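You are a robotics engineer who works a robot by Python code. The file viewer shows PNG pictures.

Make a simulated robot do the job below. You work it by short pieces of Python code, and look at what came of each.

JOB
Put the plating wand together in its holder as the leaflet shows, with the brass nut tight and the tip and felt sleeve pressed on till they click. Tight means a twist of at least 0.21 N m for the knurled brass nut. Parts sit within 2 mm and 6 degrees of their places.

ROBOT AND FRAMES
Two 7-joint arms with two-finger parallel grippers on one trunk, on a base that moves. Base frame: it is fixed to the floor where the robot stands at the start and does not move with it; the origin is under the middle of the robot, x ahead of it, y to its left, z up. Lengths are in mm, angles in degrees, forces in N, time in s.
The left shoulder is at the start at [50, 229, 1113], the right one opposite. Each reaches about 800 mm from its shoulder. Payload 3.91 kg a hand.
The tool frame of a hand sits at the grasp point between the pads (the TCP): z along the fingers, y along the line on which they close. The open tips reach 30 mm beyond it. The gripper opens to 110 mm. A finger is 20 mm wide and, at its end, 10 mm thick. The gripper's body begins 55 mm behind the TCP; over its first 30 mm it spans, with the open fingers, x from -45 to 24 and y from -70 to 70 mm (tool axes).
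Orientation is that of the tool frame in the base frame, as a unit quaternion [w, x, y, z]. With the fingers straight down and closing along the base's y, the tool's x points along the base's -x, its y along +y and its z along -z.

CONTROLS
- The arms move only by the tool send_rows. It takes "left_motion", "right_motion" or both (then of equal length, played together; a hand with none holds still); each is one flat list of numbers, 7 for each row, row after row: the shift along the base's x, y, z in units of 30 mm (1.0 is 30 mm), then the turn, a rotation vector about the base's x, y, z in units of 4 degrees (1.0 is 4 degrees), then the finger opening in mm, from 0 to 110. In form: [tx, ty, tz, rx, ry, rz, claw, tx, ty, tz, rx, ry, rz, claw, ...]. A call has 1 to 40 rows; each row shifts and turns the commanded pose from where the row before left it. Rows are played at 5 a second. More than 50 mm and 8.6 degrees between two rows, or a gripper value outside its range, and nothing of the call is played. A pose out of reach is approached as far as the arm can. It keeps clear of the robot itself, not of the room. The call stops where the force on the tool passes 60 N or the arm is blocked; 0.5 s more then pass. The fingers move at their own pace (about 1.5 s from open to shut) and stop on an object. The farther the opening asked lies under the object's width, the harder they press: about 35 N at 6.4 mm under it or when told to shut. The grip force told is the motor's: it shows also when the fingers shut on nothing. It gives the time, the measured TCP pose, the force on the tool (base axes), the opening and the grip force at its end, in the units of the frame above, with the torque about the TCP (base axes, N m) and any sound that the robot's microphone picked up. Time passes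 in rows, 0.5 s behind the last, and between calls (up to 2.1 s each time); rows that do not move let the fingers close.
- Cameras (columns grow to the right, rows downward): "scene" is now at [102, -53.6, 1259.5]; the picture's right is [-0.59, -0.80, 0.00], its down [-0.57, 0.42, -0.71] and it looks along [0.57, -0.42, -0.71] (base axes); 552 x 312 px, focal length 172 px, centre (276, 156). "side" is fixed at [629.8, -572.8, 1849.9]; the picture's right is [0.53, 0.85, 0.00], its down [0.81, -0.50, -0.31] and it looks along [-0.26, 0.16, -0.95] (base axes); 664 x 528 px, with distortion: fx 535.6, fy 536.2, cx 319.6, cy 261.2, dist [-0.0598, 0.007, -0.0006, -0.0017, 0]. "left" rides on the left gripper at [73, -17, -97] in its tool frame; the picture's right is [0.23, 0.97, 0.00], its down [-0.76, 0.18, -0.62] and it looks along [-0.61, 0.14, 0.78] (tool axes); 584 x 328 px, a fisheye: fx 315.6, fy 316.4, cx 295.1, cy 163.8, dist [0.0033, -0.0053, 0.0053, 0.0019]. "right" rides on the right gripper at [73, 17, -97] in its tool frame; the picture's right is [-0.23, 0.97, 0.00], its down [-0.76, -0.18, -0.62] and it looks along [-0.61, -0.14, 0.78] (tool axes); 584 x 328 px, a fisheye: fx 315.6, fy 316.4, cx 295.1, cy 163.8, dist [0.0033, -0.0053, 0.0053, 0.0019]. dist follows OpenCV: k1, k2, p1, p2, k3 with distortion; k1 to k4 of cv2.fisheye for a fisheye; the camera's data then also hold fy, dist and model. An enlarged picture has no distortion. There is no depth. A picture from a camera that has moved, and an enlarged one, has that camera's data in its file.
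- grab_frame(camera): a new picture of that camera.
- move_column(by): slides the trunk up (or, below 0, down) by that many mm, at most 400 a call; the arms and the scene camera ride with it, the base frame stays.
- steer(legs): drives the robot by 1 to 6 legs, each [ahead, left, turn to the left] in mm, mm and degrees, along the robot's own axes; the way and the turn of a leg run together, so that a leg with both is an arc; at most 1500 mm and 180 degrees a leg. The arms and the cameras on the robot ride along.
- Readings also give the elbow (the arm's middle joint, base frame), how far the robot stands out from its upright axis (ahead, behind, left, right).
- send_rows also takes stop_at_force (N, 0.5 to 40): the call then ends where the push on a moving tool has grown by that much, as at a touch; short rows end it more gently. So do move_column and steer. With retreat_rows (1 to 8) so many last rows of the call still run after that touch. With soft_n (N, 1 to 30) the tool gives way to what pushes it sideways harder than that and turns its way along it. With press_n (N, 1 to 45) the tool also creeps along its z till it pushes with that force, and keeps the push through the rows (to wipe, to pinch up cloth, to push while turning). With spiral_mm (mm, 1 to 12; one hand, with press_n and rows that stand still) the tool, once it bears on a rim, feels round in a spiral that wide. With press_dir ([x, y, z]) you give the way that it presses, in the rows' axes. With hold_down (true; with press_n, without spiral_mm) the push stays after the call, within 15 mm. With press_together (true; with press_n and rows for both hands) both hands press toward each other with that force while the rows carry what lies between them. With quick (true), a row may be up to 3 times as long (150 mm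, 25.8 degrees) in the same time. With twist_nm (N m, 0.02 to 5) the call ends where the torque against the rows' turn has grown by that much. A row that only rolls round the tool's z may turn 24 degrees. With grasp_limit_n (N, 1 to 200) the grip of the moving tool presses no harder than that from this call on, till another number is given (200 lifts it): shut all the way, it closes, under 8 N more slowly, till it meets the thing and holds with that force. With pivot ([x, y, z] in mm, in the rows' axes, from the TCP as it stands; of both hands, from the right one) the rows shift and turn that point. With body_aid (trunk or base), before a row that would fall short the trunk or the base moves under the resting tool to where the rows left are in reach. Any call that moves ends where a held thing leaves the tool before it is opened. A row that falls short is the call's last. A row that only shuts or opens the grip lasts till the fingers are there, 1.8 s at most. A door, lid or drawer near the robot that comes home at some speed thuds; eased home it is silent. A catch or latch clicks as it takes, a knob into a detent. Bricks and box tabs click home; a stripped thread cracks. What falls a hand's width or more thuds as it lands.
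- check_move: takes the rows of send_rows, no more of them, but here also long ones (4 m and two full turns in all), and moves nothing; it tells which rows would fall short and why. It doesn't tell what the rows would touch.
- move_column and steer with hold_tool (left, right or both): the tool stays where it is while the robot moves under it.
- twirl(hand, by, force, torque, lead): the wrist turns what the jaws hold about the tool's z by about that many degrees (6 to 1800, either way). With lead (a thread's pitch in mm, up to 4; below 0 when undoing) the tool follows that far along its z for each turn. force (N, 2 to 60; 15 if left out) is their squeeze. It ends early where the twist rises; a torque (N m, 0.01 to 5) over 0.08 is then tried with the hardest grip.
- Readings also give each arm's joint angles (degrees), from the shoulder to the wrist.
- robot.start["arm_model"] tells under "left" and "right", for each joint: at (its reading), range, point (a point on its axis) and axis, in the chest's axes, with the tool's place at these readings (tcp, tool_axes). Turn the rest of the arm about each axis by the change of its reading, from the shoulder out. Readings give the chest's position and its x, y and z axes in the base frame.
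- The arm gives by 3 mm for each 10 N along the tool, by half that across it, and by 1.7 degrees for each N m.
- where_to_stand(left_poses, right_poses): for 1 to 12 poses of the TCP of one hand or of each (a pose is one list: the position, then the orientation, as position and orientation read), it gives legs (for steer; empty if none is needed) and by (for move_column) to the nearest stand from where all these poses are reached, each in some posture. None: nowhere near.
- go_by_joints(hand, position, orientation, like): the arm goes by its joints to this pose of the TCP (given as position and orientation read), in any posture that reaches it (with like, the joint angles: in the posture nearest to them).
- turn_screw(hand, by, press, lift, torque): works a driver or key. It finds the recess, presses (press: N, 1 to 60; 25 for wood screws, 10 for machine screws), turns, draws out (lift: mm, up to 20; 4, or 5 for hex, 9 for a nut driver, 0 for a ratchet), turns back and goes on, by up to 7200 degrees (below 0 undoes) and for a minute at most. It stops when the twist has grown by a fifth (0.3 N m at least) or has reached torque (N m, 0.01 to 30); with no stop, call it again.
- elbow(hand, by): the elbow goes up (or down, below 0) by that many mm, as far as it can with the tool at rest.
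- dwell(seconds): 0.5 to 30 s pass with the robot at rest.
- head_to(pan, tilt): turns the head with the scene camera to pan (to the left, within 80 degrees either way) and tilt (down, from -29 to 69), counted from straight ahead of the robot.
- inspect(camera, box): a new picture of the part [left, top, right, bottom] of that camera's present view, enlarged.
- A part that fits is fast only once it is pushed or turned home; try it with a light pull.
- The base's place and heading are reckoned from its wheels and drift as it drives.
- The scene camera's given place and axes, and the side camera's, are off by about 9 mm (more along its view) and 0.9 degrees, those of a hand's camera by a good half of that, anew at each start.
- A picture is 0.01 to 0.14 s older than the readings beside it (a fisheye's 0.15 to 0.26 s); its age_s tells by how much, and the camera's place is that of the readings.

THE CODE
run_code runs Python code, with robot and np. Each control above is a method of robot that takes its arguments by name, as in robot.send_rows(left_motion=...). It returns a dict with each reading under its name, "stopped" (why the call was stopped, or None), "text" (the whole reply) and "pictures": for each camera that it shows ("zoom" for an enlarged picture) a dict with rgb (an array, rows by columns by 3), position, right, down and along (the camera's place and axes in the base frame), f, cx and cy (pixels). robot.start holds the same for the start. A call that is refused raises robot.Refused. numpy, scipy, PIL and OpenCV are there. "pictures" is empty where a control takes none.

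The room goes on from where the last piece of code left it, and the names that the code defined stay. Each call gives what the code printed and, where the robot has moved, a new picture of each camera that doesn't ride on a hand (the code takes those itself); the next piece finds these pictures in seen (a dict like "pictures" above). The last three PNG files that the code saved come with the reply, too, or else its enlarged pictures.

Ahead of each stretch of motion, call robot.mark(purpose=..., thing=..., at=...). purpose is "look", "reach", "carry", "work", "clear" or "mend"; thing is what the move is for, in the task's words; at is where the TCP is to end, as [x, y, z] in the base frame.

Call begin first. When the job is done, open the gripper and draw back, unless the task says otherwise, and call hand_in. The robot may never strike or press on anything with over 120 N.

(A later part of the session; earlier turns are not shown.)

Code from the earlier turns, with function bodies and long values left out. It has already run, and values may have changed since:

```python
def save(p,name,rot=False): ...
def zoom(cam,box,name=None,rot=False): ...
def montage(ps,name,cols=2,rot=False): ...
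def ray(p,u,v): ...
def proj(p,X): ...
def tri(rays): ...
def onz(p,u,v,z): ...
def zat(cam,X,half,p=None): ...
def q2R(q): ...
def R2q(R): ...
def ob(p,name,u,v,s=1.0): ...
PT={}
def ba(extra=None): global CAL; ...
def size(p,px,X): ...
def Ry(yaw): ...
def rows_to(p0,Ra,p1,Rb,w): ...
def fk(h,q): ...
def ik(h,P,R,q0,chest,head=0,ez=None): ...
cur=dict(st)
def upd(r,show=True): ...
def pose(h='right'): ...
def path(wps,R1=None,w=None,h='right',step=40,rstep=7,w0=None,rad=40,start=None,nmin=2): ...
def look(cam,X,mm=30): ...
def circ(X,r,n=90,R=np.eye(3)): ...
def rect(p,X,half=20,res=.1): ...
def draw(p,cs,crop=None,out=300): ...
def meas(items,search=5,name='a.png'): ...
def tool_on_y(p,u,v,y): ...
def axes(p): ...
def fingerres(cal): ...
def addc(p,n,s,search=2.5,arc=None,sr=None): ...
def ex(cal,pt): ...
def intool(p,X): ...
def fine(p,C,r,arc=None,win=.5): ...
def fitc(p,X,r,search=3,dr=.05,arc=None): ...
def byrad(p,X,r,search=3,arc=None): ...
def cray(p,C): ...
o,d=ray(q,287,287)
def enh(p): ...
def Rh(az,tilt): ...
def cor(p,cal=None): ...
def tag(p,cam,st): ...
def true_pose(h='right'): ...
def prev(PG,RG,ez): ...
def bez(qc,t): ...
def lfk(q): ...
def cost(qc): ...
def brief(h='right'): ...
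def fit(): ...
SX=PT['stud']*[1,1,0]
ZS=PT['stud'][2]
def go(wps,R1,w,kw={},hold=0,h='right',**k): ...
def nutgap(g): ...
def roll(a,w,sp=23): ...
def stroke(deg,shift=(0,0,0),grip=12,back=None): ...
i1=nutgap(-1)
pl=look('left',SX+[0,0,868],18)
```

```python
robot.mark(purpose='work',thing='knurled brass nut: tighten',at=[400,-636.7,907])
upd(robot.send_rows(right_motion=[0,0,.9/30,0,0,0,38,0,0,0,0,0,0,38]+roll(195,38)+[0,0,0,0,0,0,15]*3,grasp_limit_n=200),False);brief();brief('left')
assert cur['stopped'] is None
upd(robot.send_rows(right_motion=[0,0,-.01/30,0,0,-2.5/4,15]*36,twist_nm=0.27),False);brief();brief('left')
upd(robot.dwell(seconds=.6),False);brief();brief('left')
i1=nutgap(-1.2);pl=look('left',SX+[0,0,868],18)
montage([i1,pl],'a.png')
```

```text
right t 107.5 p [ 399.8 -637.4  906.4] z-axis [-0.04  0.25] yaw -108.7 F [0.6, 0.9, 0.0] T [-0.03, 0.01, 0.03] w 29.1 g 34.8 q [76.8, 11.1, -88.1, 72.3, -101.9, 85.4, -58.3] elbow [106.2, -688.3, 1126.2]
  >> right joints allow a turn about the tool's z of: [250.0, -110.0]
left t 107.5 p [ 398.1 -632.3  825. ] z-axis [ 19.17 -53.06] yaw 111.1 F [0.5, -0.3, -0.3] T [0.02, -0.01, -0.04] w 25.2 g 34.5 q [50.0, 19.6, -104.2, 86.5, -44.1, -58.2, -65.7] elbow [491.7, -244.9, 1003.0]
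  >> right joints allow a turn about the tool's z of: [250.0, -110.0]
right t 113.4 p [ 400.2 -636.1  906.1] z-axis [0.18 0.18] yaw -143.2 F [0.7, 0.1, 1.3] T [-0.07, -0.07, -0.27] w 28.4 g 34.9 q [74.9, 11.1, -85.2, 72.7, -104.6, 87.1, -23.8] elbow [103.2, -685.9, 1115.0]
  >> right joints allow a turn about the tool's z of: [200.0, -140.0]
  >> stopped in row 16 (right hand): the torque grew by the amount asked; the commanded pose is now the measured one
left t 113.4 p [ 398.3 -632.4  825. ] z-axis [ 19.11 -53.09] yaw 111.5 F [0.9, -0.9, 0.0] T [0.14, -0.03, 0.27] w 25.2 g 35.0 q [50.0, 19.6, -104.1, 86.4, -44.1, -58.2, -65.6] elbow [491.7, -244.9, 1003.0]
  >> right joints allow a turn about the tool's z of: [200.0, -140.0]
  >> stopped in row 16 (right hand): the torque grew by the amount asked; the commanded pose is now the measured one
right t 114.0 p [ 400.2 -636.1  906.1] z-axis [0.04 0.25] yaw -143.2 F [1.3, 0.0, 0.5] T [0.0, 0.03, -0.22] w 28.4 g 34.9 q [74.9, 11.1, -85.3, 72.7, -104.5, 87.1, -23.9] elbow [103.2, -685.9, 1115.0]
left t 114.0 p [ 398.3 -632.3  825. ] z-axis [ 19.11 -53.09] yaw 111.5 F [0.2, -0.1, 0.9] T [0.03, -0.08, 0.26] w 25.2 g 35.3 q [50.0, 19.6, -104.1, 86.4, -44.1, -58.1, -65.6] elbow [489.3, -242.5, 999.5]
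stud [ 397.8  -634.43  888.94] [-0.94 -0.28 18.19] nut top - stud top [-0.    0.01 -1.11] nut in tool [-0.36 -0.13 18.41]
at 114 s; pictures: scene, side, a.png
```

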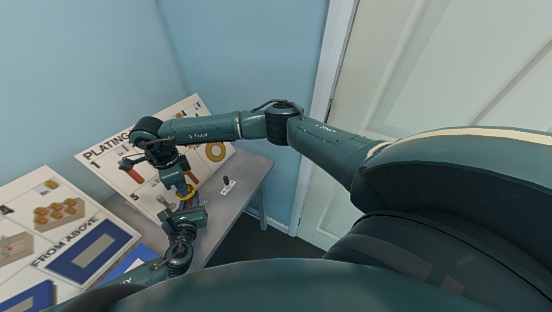

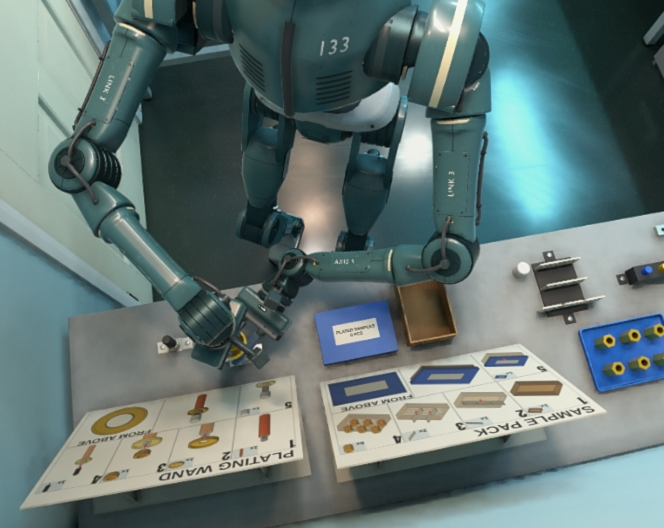

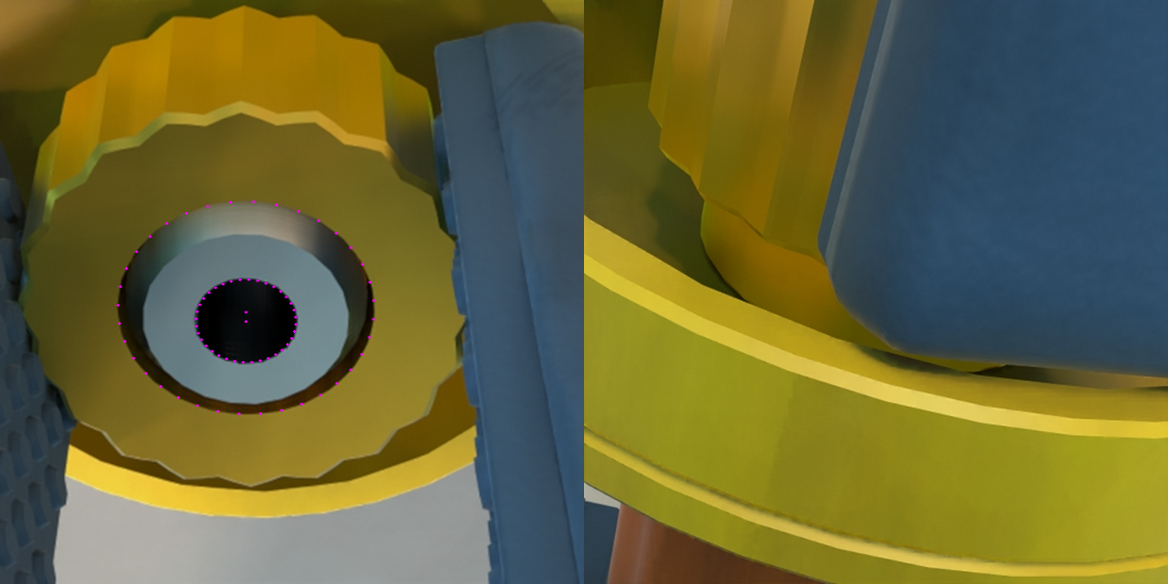

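```python
def tq(): return (cur['right_wrist_torque'][2]-cur['left_wrist_torque'][2])/2
for a in(3,2,2,2,2,2):
    upd(robot.send_rows(right_motion=[0,0,0,0,0,-a/8,15]*2),False)
    p,R=pose();print(round(np.degrees(np.arctan2(-R[1,0],-R[0,0])),1),cur['right_joint angles'][6],cur['right_wrist_torque'],cur['left_wrist_torque'],tq(),[l for l in cur['text'].split('\n') if 'sound' in l or 'heard' in l])
    if tq()>0.29: break
brief()
i2=nutgap(-1.2);pl2=look('left',SX+[0,0,868],18)
montage([i1,pl,i2,pl2],'a.png')
```

```text
-145.1 -22.0 [0.02, -0.03, 0.29] [-0.04, -0.06, -0.31] 0.3 []
right t 114.7 p [ 400.  -635.9  906.1] z-axis [0.18 0.18] yaw -145.1 F [-0.7, -0.5, 0.0] T [0.02, -0.03, 0.29] w 28.4 g 35.8 q [74.8, 11.2, -85.2, 72.8, -104.6, 87.1, -22.0] elbow [103.2, -685.9, 1115.0]
  >> right joints allow a turn about the tool's z of: [200.0, -150.0]
stud [ 398.9  -635.49  888.94] [-0.66 -0.19 17.75] nut top - stud top [-0.    0.01 -1.09] nut in tool [-0.33 -0.11 18.33]
at 115 s; pictures: scene, side, a.png
```

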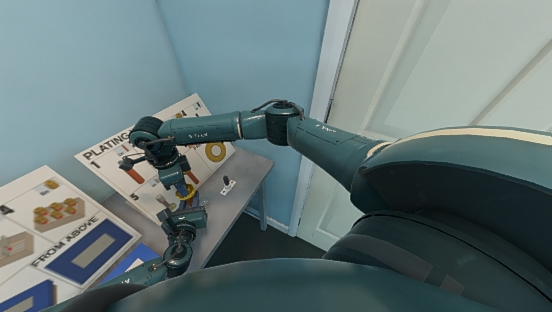

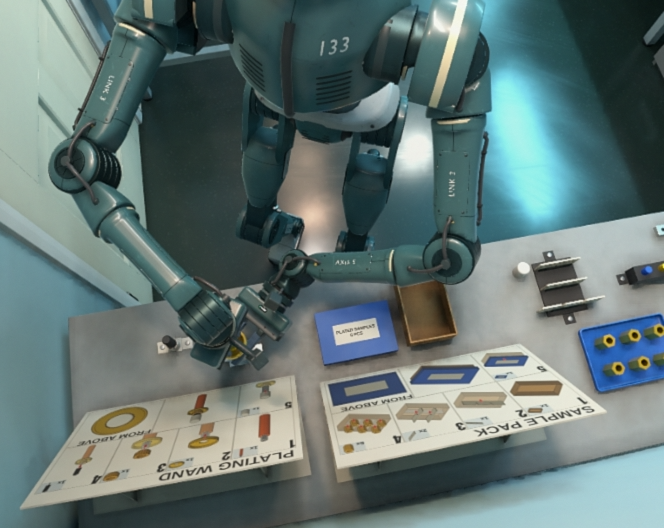

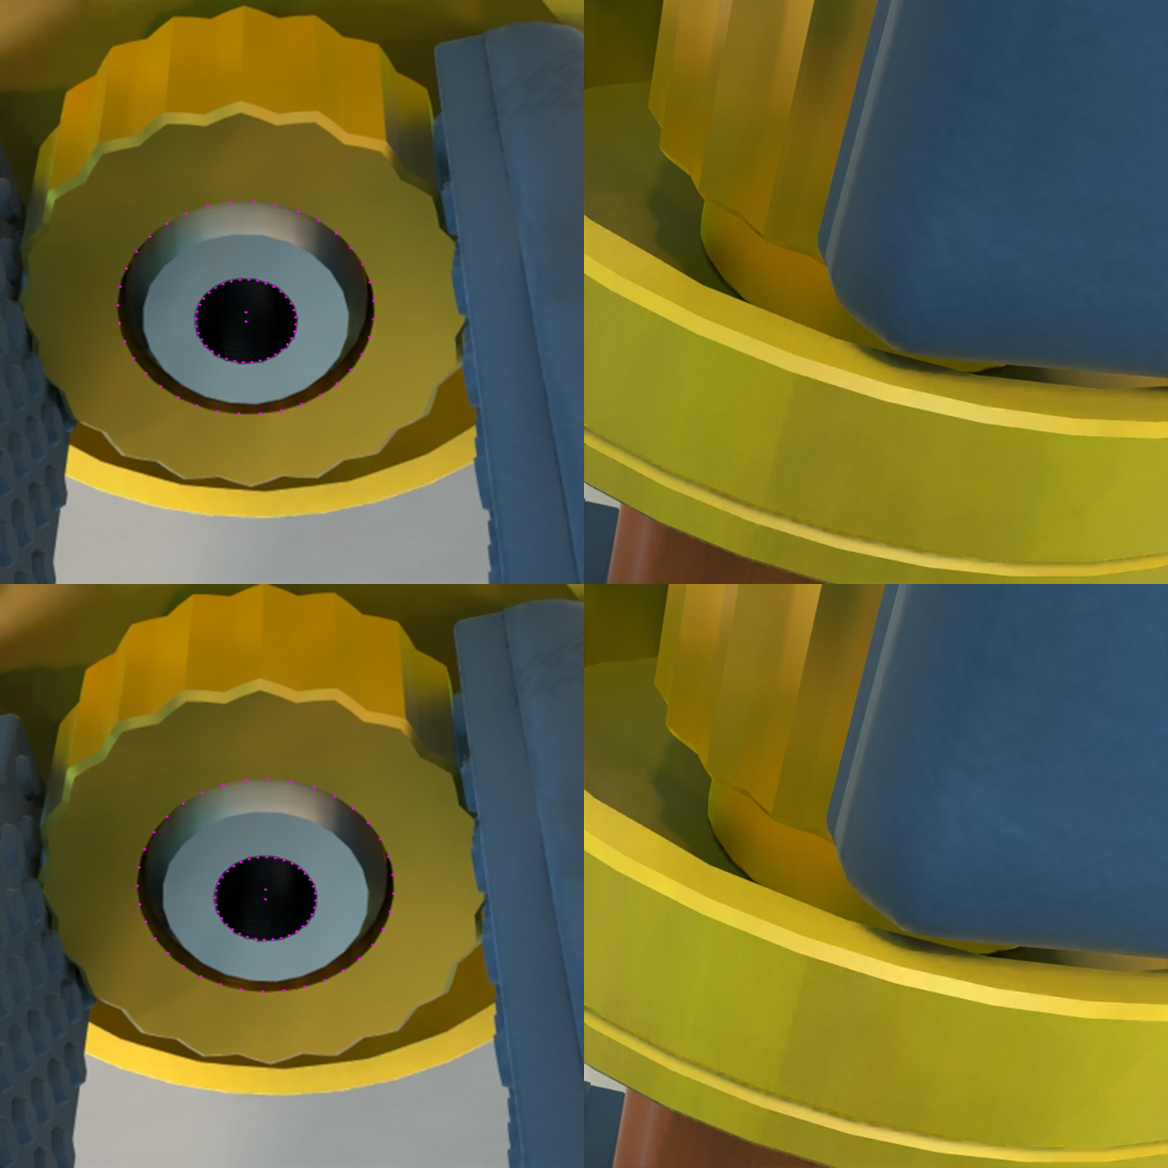

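```python
robot.mark(purpose='clear',thing='knurled brass nut',at=[400,-636,935])
upd(robot.send_rows(right_motion=[0,0,0,0,0,0,42]),False);brief();brief('left')
TX=PT['tip']*[1,1,0];tp,tR=true_pose()
wp=[tp*[1,1,0]+[0,0,945],TX+[0,0,930],TX+[0,0,862]]
print(robot.check_move(right_motion=path(wp+[TX+[0,0,817]],Ry(-165),42,rad=30,start=(tp,tR)))['text'])
robot.mark(purpose='reach',thing='black tip of the plating wand',at=[315,-743,818])
r=go(wp,Ry(-165),42,rad=30,step=32,hold=2)
p=look('right',PT['tip']-[0,0,15],40);C,rr=fitc(p,PT['tip'],7,3);print(C,rr,intool(p,C))
pl=look('left',PT['tip']-[0,0,30],45)
cs=[(C,7),(C-[0,0,4],9.5),(C-[0,0,32],9.5),(C*[1,1,0]+[0,0,775],12)]
montage([draw(p,cs),draw(pl,cs),look('side',SX+[0,0,ZS],35),zoom('side',[62,455,98,492])],'a.png')
```

```text
right t 115.2 p [ 400.  -636.   906.2] z-axis [0.22 0.07] yaw -145.4 F [0.6, 0.9, 0.1] T [0.0, 0.0, -0.02] w 42.2 g 0.1 q [74.8, 11.2, -85.1, 72.8, -104.6, 87.1, -21.5] elbow [103.2, -685.9, 1115.0]
  >> right joints allow a turn about the tool's z of: [200.0, -150.0]
left t 115.2 p [ 398.1 -632.4  825. ] z-axis [ 18.86 -53.19] yaw 111.1 F [-0.3, -0.2, 0.0] T [-0.07, -0.02, -0.01] w 25.1 g 35.0 q [50.1, 19.8, -104.2, 86.5, -44.3, -57.8, -65.4] elbow [495.6, -242.2, 1000.2]
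  >> right joints allow a turn about the tool's z of: [200.0, -150.0]
every row is in reach
right t 117.7 p [ 315.  -744.1  861.7] z-axis [ 0.13 -0.1 ] yaw -165.1 F [0.1, 0.8, -0.1] T [0.0, -0.03, 0.03] w 42.2 g 0.0 q [70.1, 27.6, -84.3, 74.8, -106.3, 81.8, -15.8] elbow [19.4, -720.6, 1099.5]
  >> right joints allow a turn about the tool's z of: [190.0, -150.0]
  cam-pose [ 314.22 -743.23  861.37] [ 0.11 -0.25]
[ 313.5  -742.96  819.85] 6.989500302292102 [-0.66 -0.64 41.52]
at 118 s; pictures: scene, side, a.png
```

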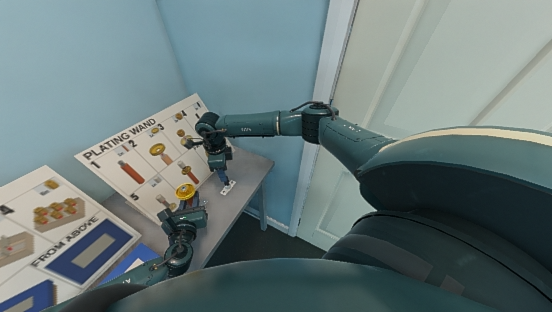

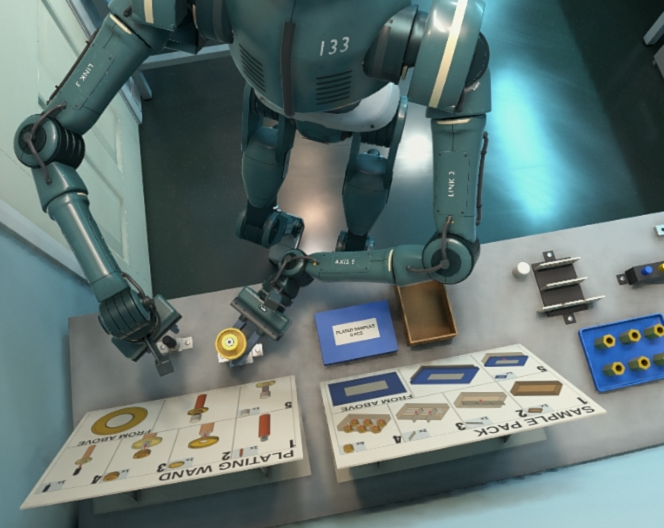

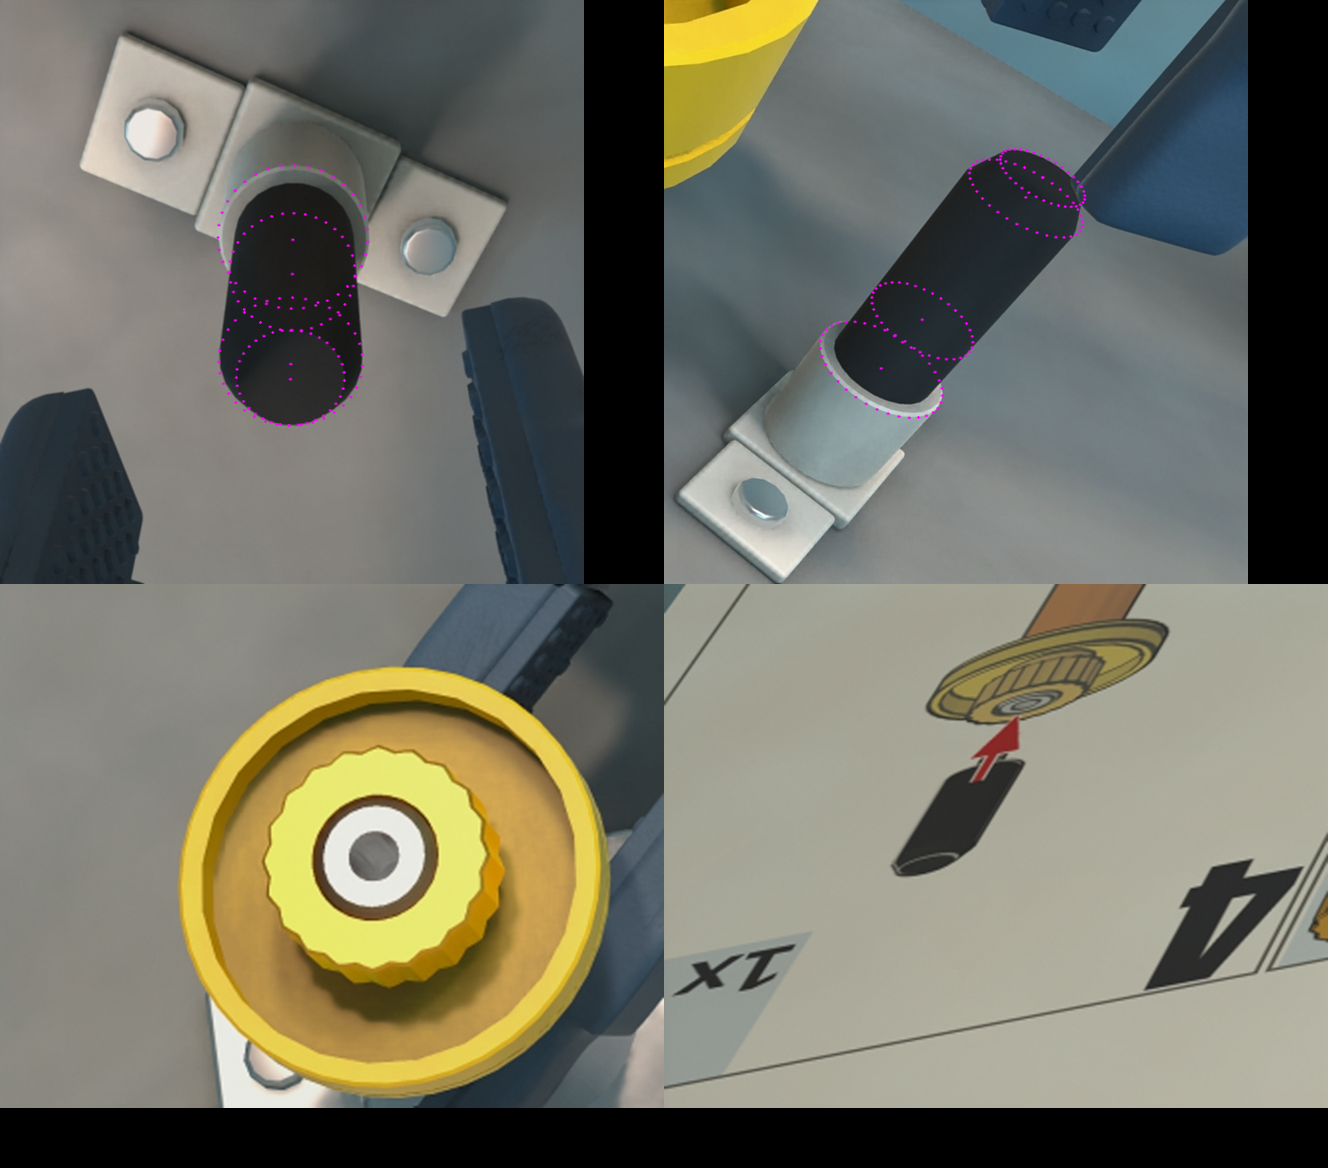

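```python
TX=C*[1,1,0]
r=go([TX+[0,0,845],TX+[0,0,817]],Ry(-165),31,step=12,hold=1)
p=look('right',PT['tip'],25);C,rr=fitc(p,PT['tip'],7,3);e=intool(p,C);print(C,rr,e)
assert np.linalg.norm(e[:2])<1.6
d=(p['Rm']@[e[0],e[1],0])/30
upd(robot.send_rows(right_motion=[float(d[0]),float(d[1]),0,0,0,0,26]+[0,0,0,0,0,0,5]*2),False);brief()
assert 15<cur['right_gripper_width']<21
robot.mark(purpose='carry',thing='black tip into the stud',at=[400,-636.7,952])
upd(robot.send_rows(right_motion=[0,0,3/30,0,0,0,5]+[0,0,5/30,0,0,0,5]*7,stop_at_force=10),False);brief()
tp,tR=true_pose();print(tp)
p=look('right',tp+tR@[0,0,30],35);pl=look('left',tp+tR@[0,0,45],35)
montage([p,pl],'a.png')
```

```text
right t 119.6 p [ 315.9 -743.8  817.2] z-axis [0.05 0.47] yaw -164.9 F [0.6, -0.8, -0.2] T [-0.01, 0.02, 0.02] w 31.3 g 0.1 q [66.3, 25.2, -85.6, 69.1, -107.7, 77.1, -18.3] elbow [26.2, -709.2, 1079.7]
  >> right joints allow a turn about the tool's z of: [210.0, -150.0]
  cam-pose [ 315.05 -743.27  816.5 ] [0.07 0.34]
[ 313.29 -742.6   819.85] 6.995569289218661 [-1.52 -1.12 -3.35]
Traceback (most recent call last):
  File "code55", line 4, in <module>
    assert np.linalg.norm(e[:2])<1.6
           ^^^^^^^^^^^^^^^^^^^^^^^^^
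AssertionError
at 120 s; pictures: scene, side, 372_zoom.png
```

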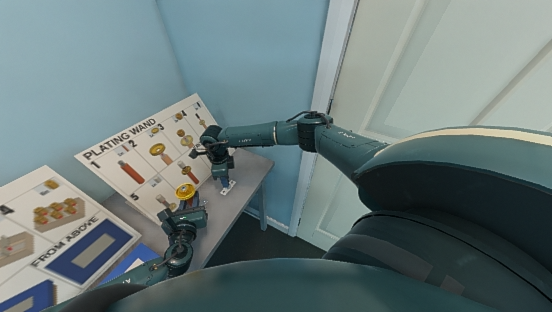

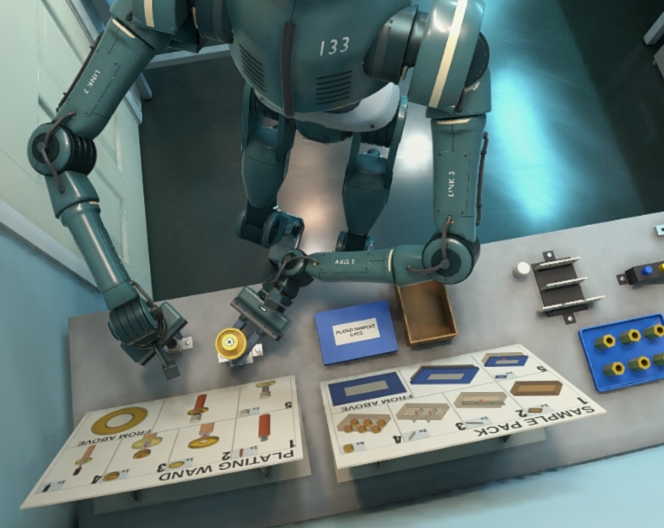

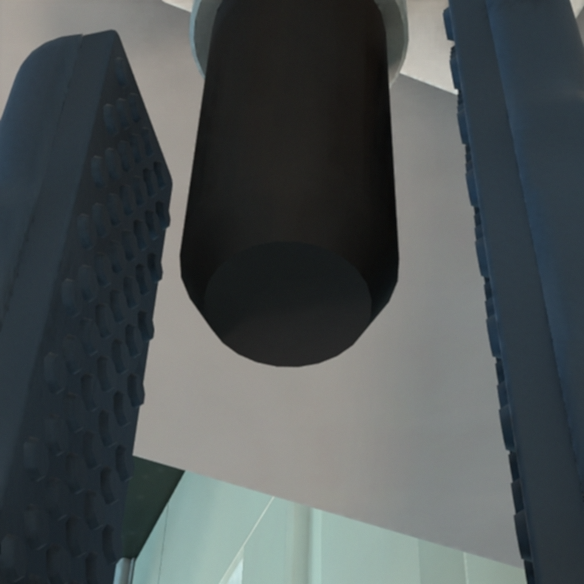

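```python
d=(p['Rm']@[e[0],e[1]+.2,0])/30
upd(robot.send_rows(right_motion=[float(d[0]),float(d[1]),0,0,0,0,27]+[0,0,0,0,0,0,27]+[0,0,0,0,0,0,5]*2),False);brief()
assert 15<cur['right_gripper_width']<21
robot.mark(purpose='carry',thing='black tip into the stud',at=[400,-636.7,952])
upd(robot.send_rows(right_motion=[0,0,3/30,0,0,0,5]+[0,0,5/30,0,0,0,5]*7+[0,0,0,0,0,0,5],stop_at_force=10),False);brief()
tp,tR=true_pose();print(tp)
p=look('right',tp+tR@[0,0,30],35);pl=look('left',tp+tR@[0,0,45],35)
montage([p,pl],'a.png')
```

```text
right t 120.7 p [ 313.3 -743.5  817.6] z-axis [0.07 0.36] yaw -164.9 F [-0.3, 0.1, 0.2] T [0.01, 0.01, 0.01] w 17.7 g 35.0 q [66.3, 25.8, -85.6, 70.0, -107.8, 77.2, -17.9] elbow [24.6, -710.4, 1079.2]
  >> right joints allow a turn about the tool's z of: [210.0, -150.0]
right t 122.7 p [ 315.4 -743.3  855.3] z-axis [0.05 0.47] yaw -165.1 F [-0.5, 1.1, 0.1] T [-0.01, 0.0, -0.02] w 17.7 g 34.8 q [69.3, 27.4, -84.4, 74.1, -106.2, 81.1, -16.3] elbow [18.2, -716.6, 1095.3]
  >> right joints allow a turn about the tool's z of: [190.0, -150.0]
[ 315.2  -741.63  854.04]
at 123 s; pictures: scene, side, a.png
```

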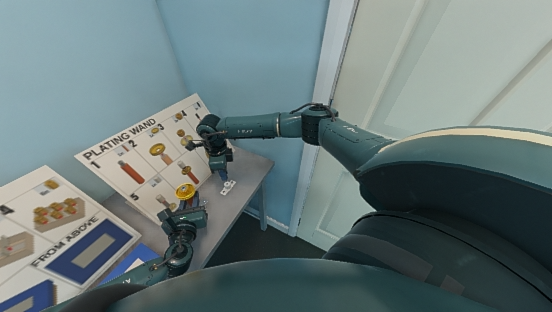

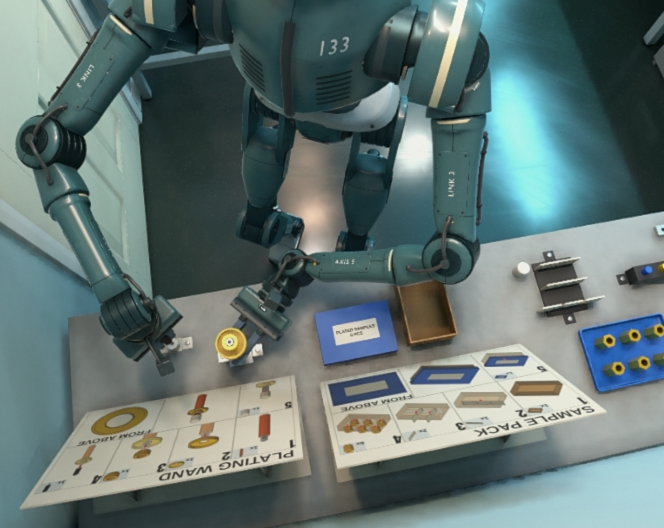

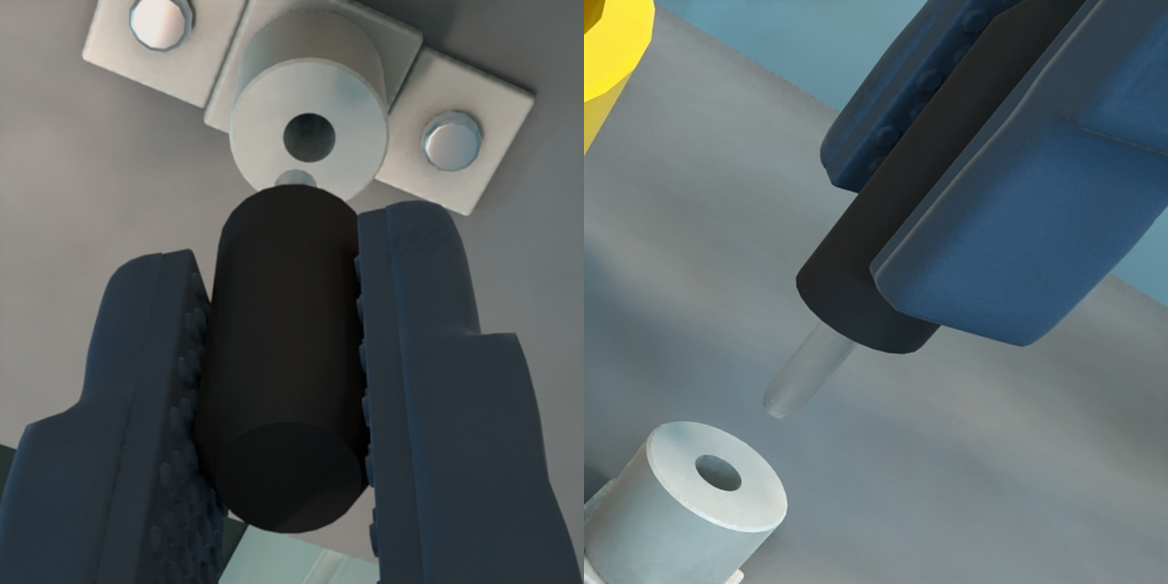

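```python
o,dv=ray(cor(pl),776-584,412);t=((tp-o)[:2]@dv[:2])/(dv[:2]@dv[:2]);print('pin end',tR.T@(o+t*dv-tp))
r=go([tp*[1,1,0]+[0,0,978],SX+[0,0,978],SX+[0,0,956]],Ry(-165),5,rad=35,step=36,hold=2)
p=look('right',SX+[0,0,ZS+10],24);Cs,rs=fitc(p,SX+[0,0,ZS],3.27,3.5);print(Cs,rs,intool(p,Cs))
tp,tR=true_pose()
ps=look('scene',SX+[0,0,ZS+8],18)
pl=tag(zoom('left',[230,0,400,12]),'left',cur)
cs=[(Cs,3.27),(tp+tR@[0,0,60],3),(tp+tR@[0,0,42],9.2)]
montage([draw(p,cs),ps,pl],'a.png',3)
```

```text
pin end [-1.62 -0.74 62.96]
right t 125.4 p [ 397.7 -637.1  956.5] z-axis [0.08 0.24] yaw -165.1 F [0.5, 0.7, -0.6] T [-0.01, -0.01, 0.0] w 17.7 g 34.8 q [78.8, 12.2, -82.1, 75.6, -101.8, 92.4, -0.9] elbow [99.1, -692.8, 1136.2]
  >> right joints allow a turn about the tool's z of: [180.0, -170.0]
  cam-pose [ 397.4  -635.8   955.69] [0.15 0.27]
[ 400.02 -634.38  888.94] 3.2850233726679363 [ 2.65 -0.45 66.76]
at 125 s; pictures: scene, side, a.png
```

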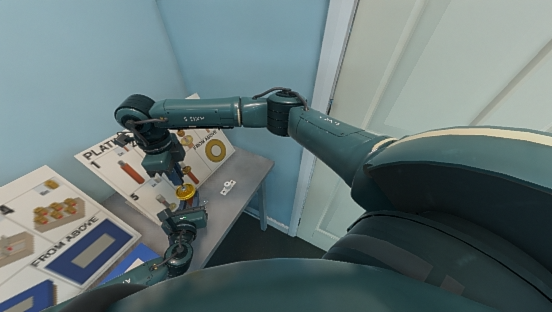

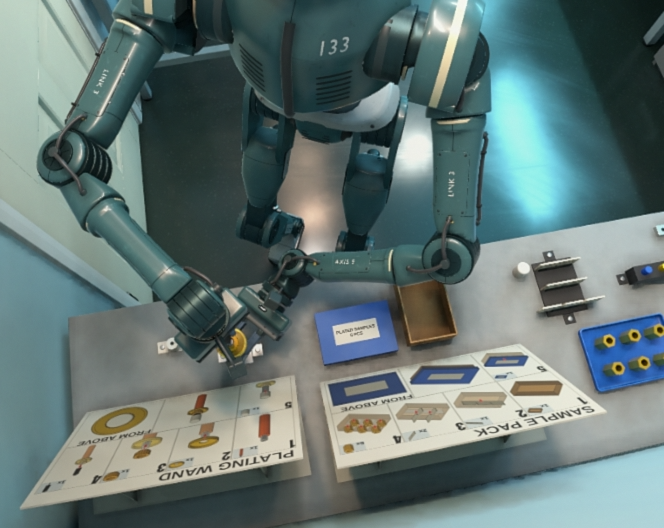

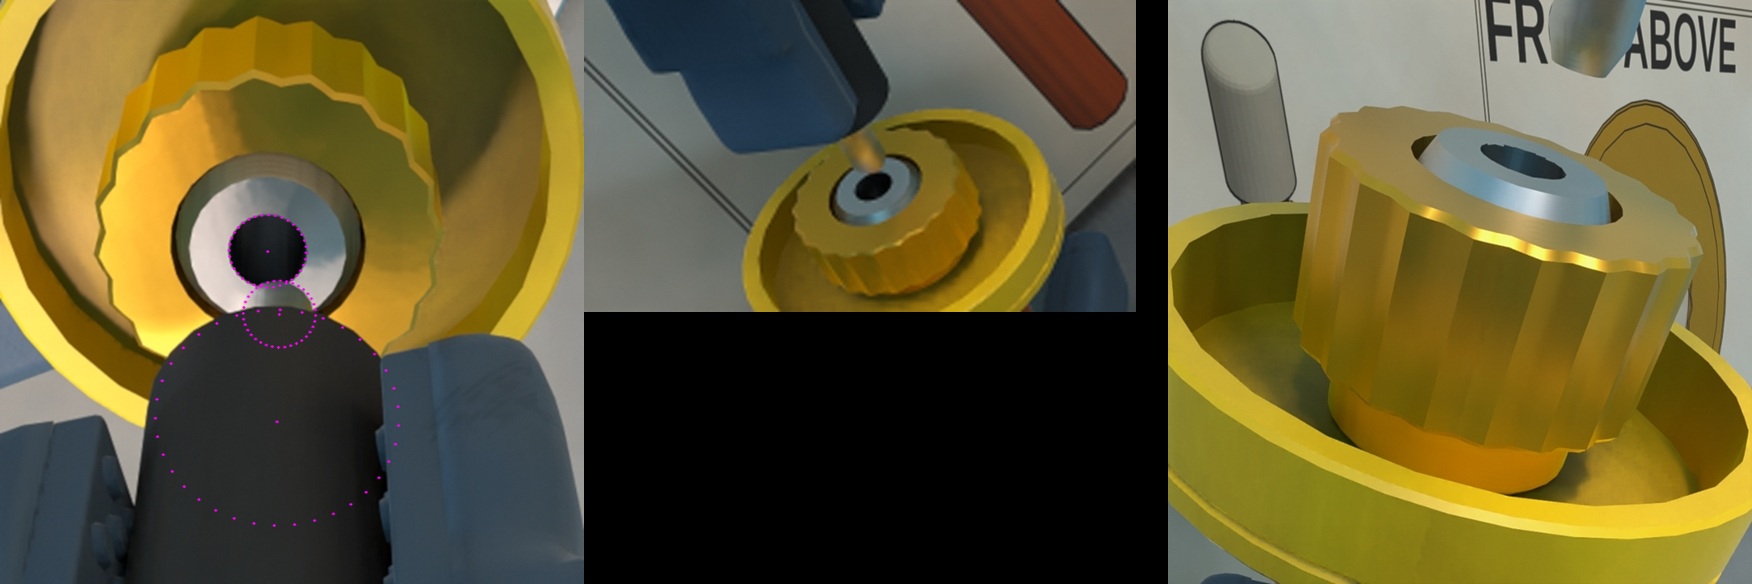

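```python
def offset(views,X):
    A=[];b=[]
    for p,h_,pn in views:
        q=cor(p);o,d1=ray(q,*h_);_,d2=ray(q,*pn);L=np.linalg.norm((X-o)[:2])
        u1=d1[:2]/np.linalg.norm(d1[:2]);u2=d2[:2]/np.linalg.norm(d2[:2]);n=np.array([-u1[1],u1[0]])
        A.append(n);b.append(L*(u2@n));print(p['cam'],n,round(b[-1],2),'dz',round(L*(d2[2]/np.linalg.norm(d2[:2])-d1[2]/np.linalg.norm(d1[:2])),2))
    return np.linalg.lstsq(np.array(A),np.array(b),rcond=None)[0]
e=offset([(pl,(355,161),(413,69)),(p,(268,251),(277,314))],Cs);print(e)
upd(robot.send_rows(right_motion=[float(-e[0]/60),float(-e[1]/60),-2/30,0,0,0,5]*2+[0,0,0,0,0,0,5]),False);brief()
p=look('right',SX+[0,0,ZS+5],18);pl=tag(zoom('left',[280,0,380,6]),'left',cur)
montage([p,pl],'a.png')
```

```text
left [0.98 0.21] -2.06 dz 6.11
right [-0.02 -1.  ] 0.94 dz 11.82
[-1.91 -0.9 ]
right t 126.1 p [ 399.3 -637.7  951.4] z-axis [0.08 0.24] yaw -165.1 F [0.0, 0.4, -0.4] T [0.01, 0.01, -0.04] w 17.7 g 34.9 q [78.5, 11.7, -82.3, 74.7, -102.1, 92.0, -1.2] elbow [104.5, -691.7, 1134.5]
  >> right joints allow a turn about the tool's z of: [180.0, -170.0]
at 126 s; pictures: scene, side, a.png
```

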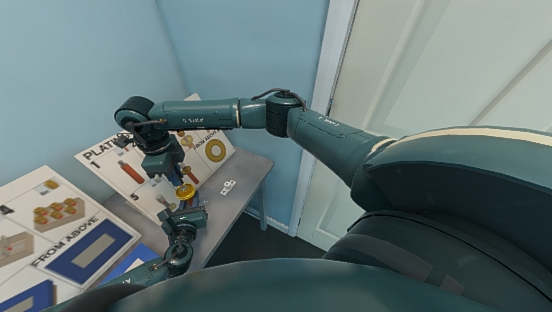

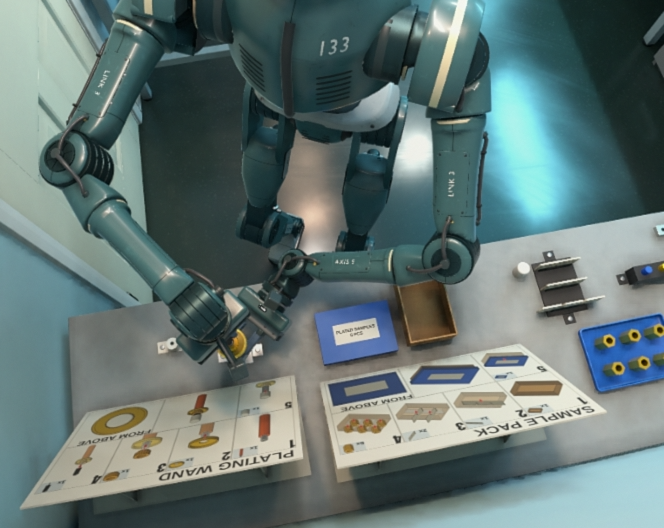

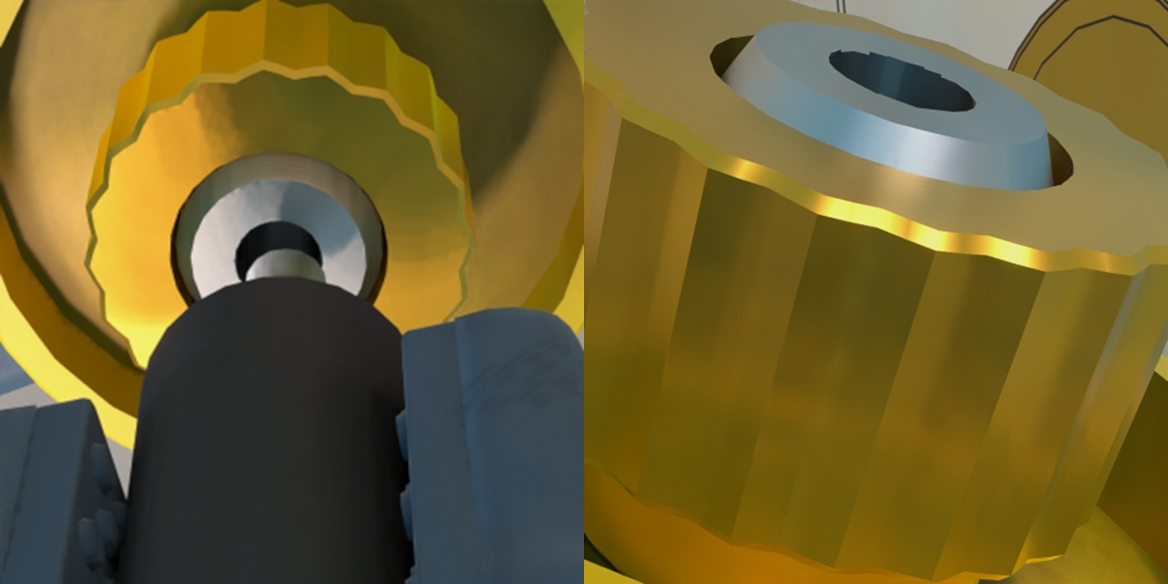

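```python
pl=tag(zoom('left',[230,0,400,12]),'left',cur)
montage([pl,look('scene',SX+[0,0,ZS+8],18)],'a.png')
```

```text
at 126 s; pictures: a.png
```

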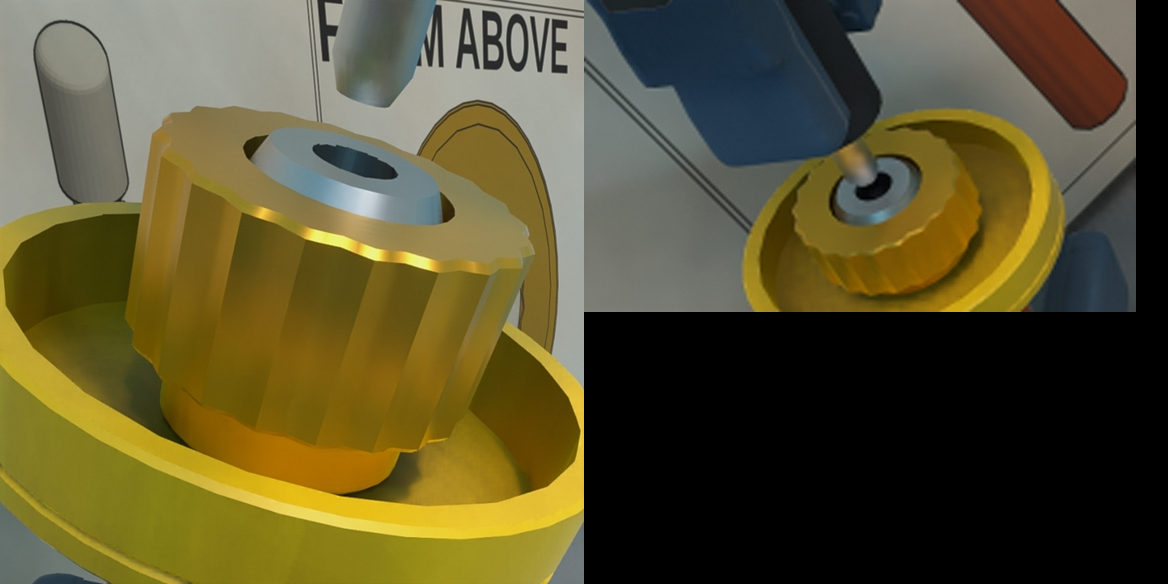

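```python
e=offset([(pl,(355,161),(364,97)),(p,(278,258),(285,290))],Cs);print(e)
upd(robot.send_rows(right_motion=[float(-e[0]/30),float(-e[1]/30),-1/30,0,0,0,5]+[0,0,-2/30,0,0,0,5]*12,stop_at_force=6),False);brief();brief('left')
pl=tag(zoom('left',[230,0,400,12]),'left',cur)
montage([pl,look('scene',SX+[0,0,ZS+8],18)],'a.png')
```

```text
left [0.98 0.21] 0.65 dz 3.76
right [-0.01 -1.  ] 0.6 dz 5.32
[ 0.8  -0.61]
right t 128.3 p [ 398.1 -637.5  940.4] z-axis [0.08 0.24] yaw -165.1 F [0.4, 0.7, -3.2] T [0.0, -0.02, 0.03] w 17.7 g 35.3 q [77.5, 11.7, -82.9, 74.5, -102.7, 90.9, -1.3] elbow [103.1, -690.0, 1129.5]
  >> right joints allow a turn about the tool's z of: [190.0, -170.0]
  >> stopped in row 8 (right hand): the force on the tool changed by as much as was asked; the commanded pose now lies on the row's line, as far along as the tool got
left t 128.3 p [ 398.2 -632.4  825.3] z-axis [ 18.62 -53.27] yaw 111.6 F [-0.3, 0.6, 1.3] T [-0.03, -0.03, 0.01] w 25.1 g 35.4 q [50.2, 19.8, -104.2, 86.6, -44.2, -57.7, -65.5] elbow [495.6, -242.2, 1000.2]
  >> right joints allow a turn about the tool's z of: [190.0, -170.0]
  >> stopped in row 8 (right hand): the force on the tool changed by as much as was asked; the commanded pose now lies on the row's line, as far along as the tool got
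at 128 s; pictures: scene, side, a.png
```

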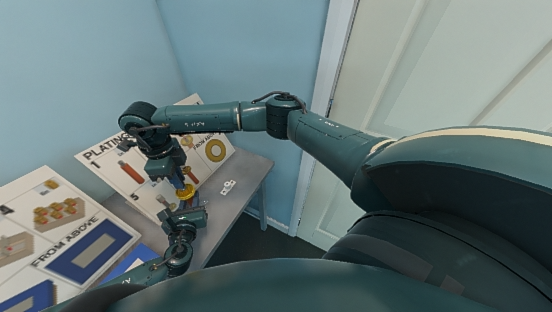

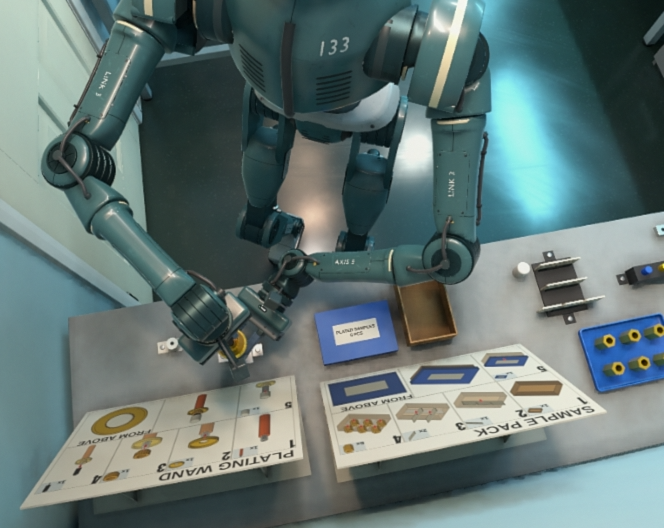

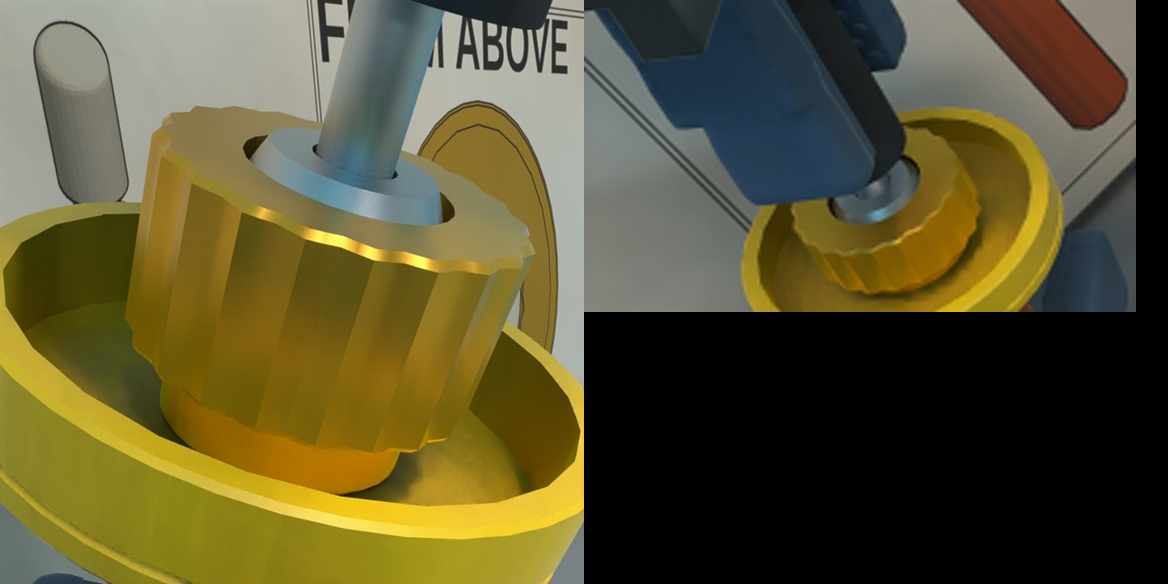

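```python
robot.mark(purpose='work',thing='black tip: press till it clicks',at=[399,-637,930])
upd(robot.send_rows(right_motion=[0,0,-1.5/30,0,0,0,5]*13,stop_at_force=30),False);brief();brief('left')
pl=tag(zoom('left',[230,0,400,12]),'left',cur)
montage([pl,look('scene',SX+[0,0,ZS+8],18)],'a.png')
```

```text
right t 131.3 p [ 399.4 -637.4  929.6] z-axis [0.08 0.24] yaw -165.1 F [-3.1, -0.7, 10.9] T [-0.04, 0.19, 0.01] w 17.7 g 35.5 q [76.6, 11.4, -83.5, 73.7, -103.4, 89.8, -1.7] elbow [107.4, -689.1, 1125.4]
  >> right joints allow a turn about the tool's z of: [180.0, -170.0]
  >> heard: snap
left t 131.3 p [ 398.6 -632.4  825. ] z-axis [ 18.78 -53.2 ] yaw 112.0 F [1.6, -0.9, 0.9] T [-0.03, 0.07, 0.03] w 25.1 g 34.5 q [50.1, 19.8, -104.2, 86.3, -44.3, -57.6, -65.2] elbow [495.6, -242.2, 1000.2]
  >> right joints allow a turn about the tool's z of: [180.0, -170.0]
  >> heard: snap
at 131 s; pictures: scene, side, a.png
```

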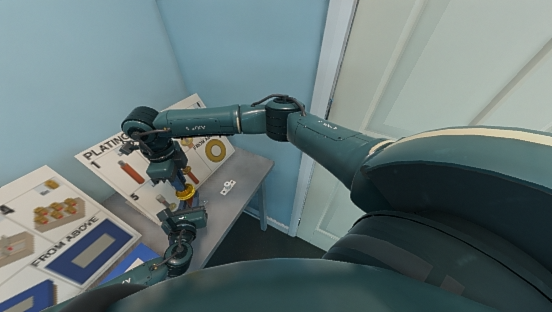

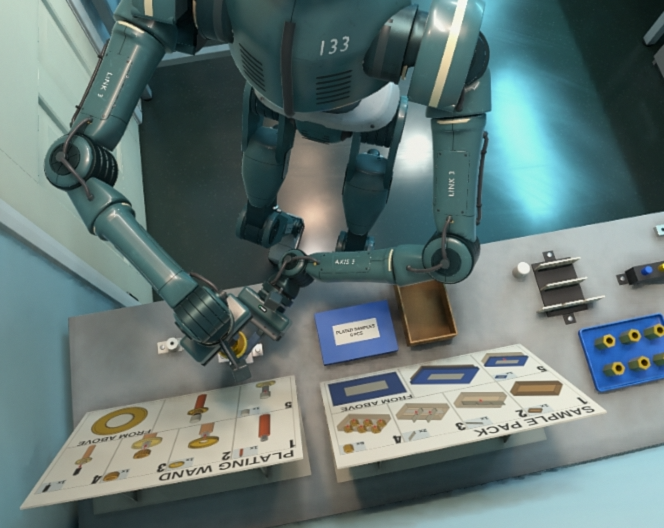

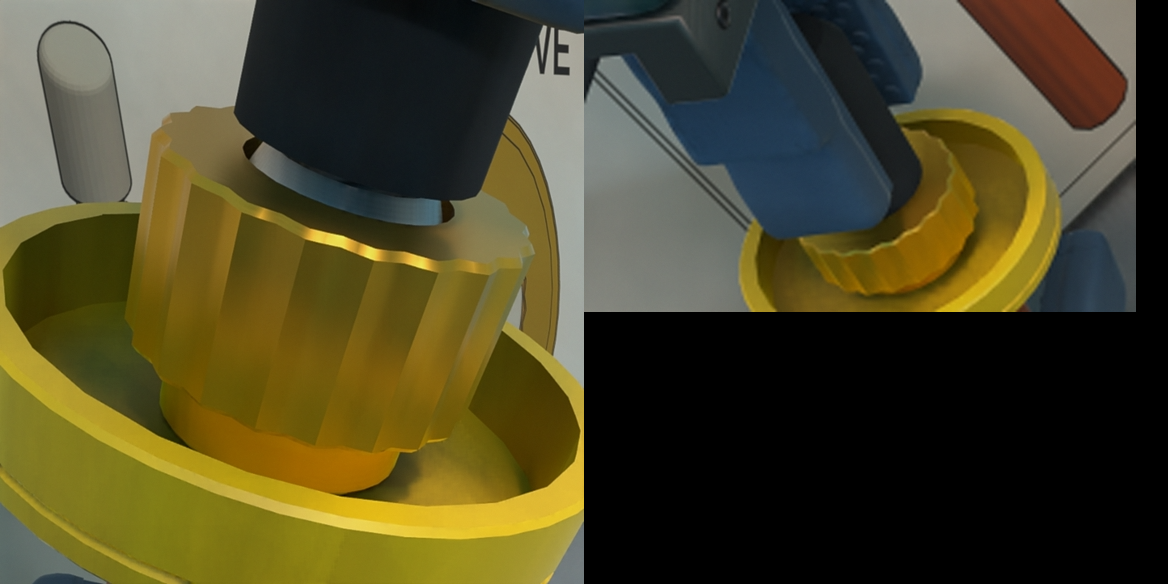

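```python
pl_a=pl
upd(robot.send_rows(right_motion=[-.15/30,0,-1.2/30,0,0,0,5]*5+[0,0,0,0,0,0,5]),False);brief();brief('left')
pl=tag(zoom('left',[230,0,400,12]),'left',cur)
def onaxis(p,u,v):
    o,d=ray(cor(p),u,v);t=((SX-o)[:2]@d[:2])/(d[:2]@d[:2]);return o+t*d
X=onaxis(pl,355,161);Xa=onaxis(pl_a,355,161)
montage([draw(pl_a,[(Xa,9.2),(Xa-[0,0,1.1],8.3)]),draw(pl,[(X,9.2),(X-[0,0,1.1],8.3)])],'a.png')
```

```text
right t 132.6 p [ 399.7 -637.3  929.3] z-axis [0.08 0.24] yaw -165.1 F [-5.2, -0.4, 22.4] T [-0.02, 0.24, 0.02] w 17.7 g 35.1 q [76.6, 11.2, -83.6, 73.5, -103.5, 89.7, -1.8] elbow [106.5, -687.8, 1123.3]
  >> right joints allow a turn about the tool's z of: [180.0, -170.0]
left t 132.6 p [ 398.6 -633.9  823.5] z-axis [ 18.72 -53.23] yaw 112.3 F [3.5, -2.5, -0.6] T [-0.03, 0.16, 0.0] w 25.1 g 34.8 q [50.1, 19.7, -104.2, 86.2, -44.3, -57.5, -65.0] elbow [495.6, -242.2, 1000.2]
  >> right joints allow a turn about the tool's z of: [180.0, -170.0]
at 133 s; pictures: scene, side, a.png
```

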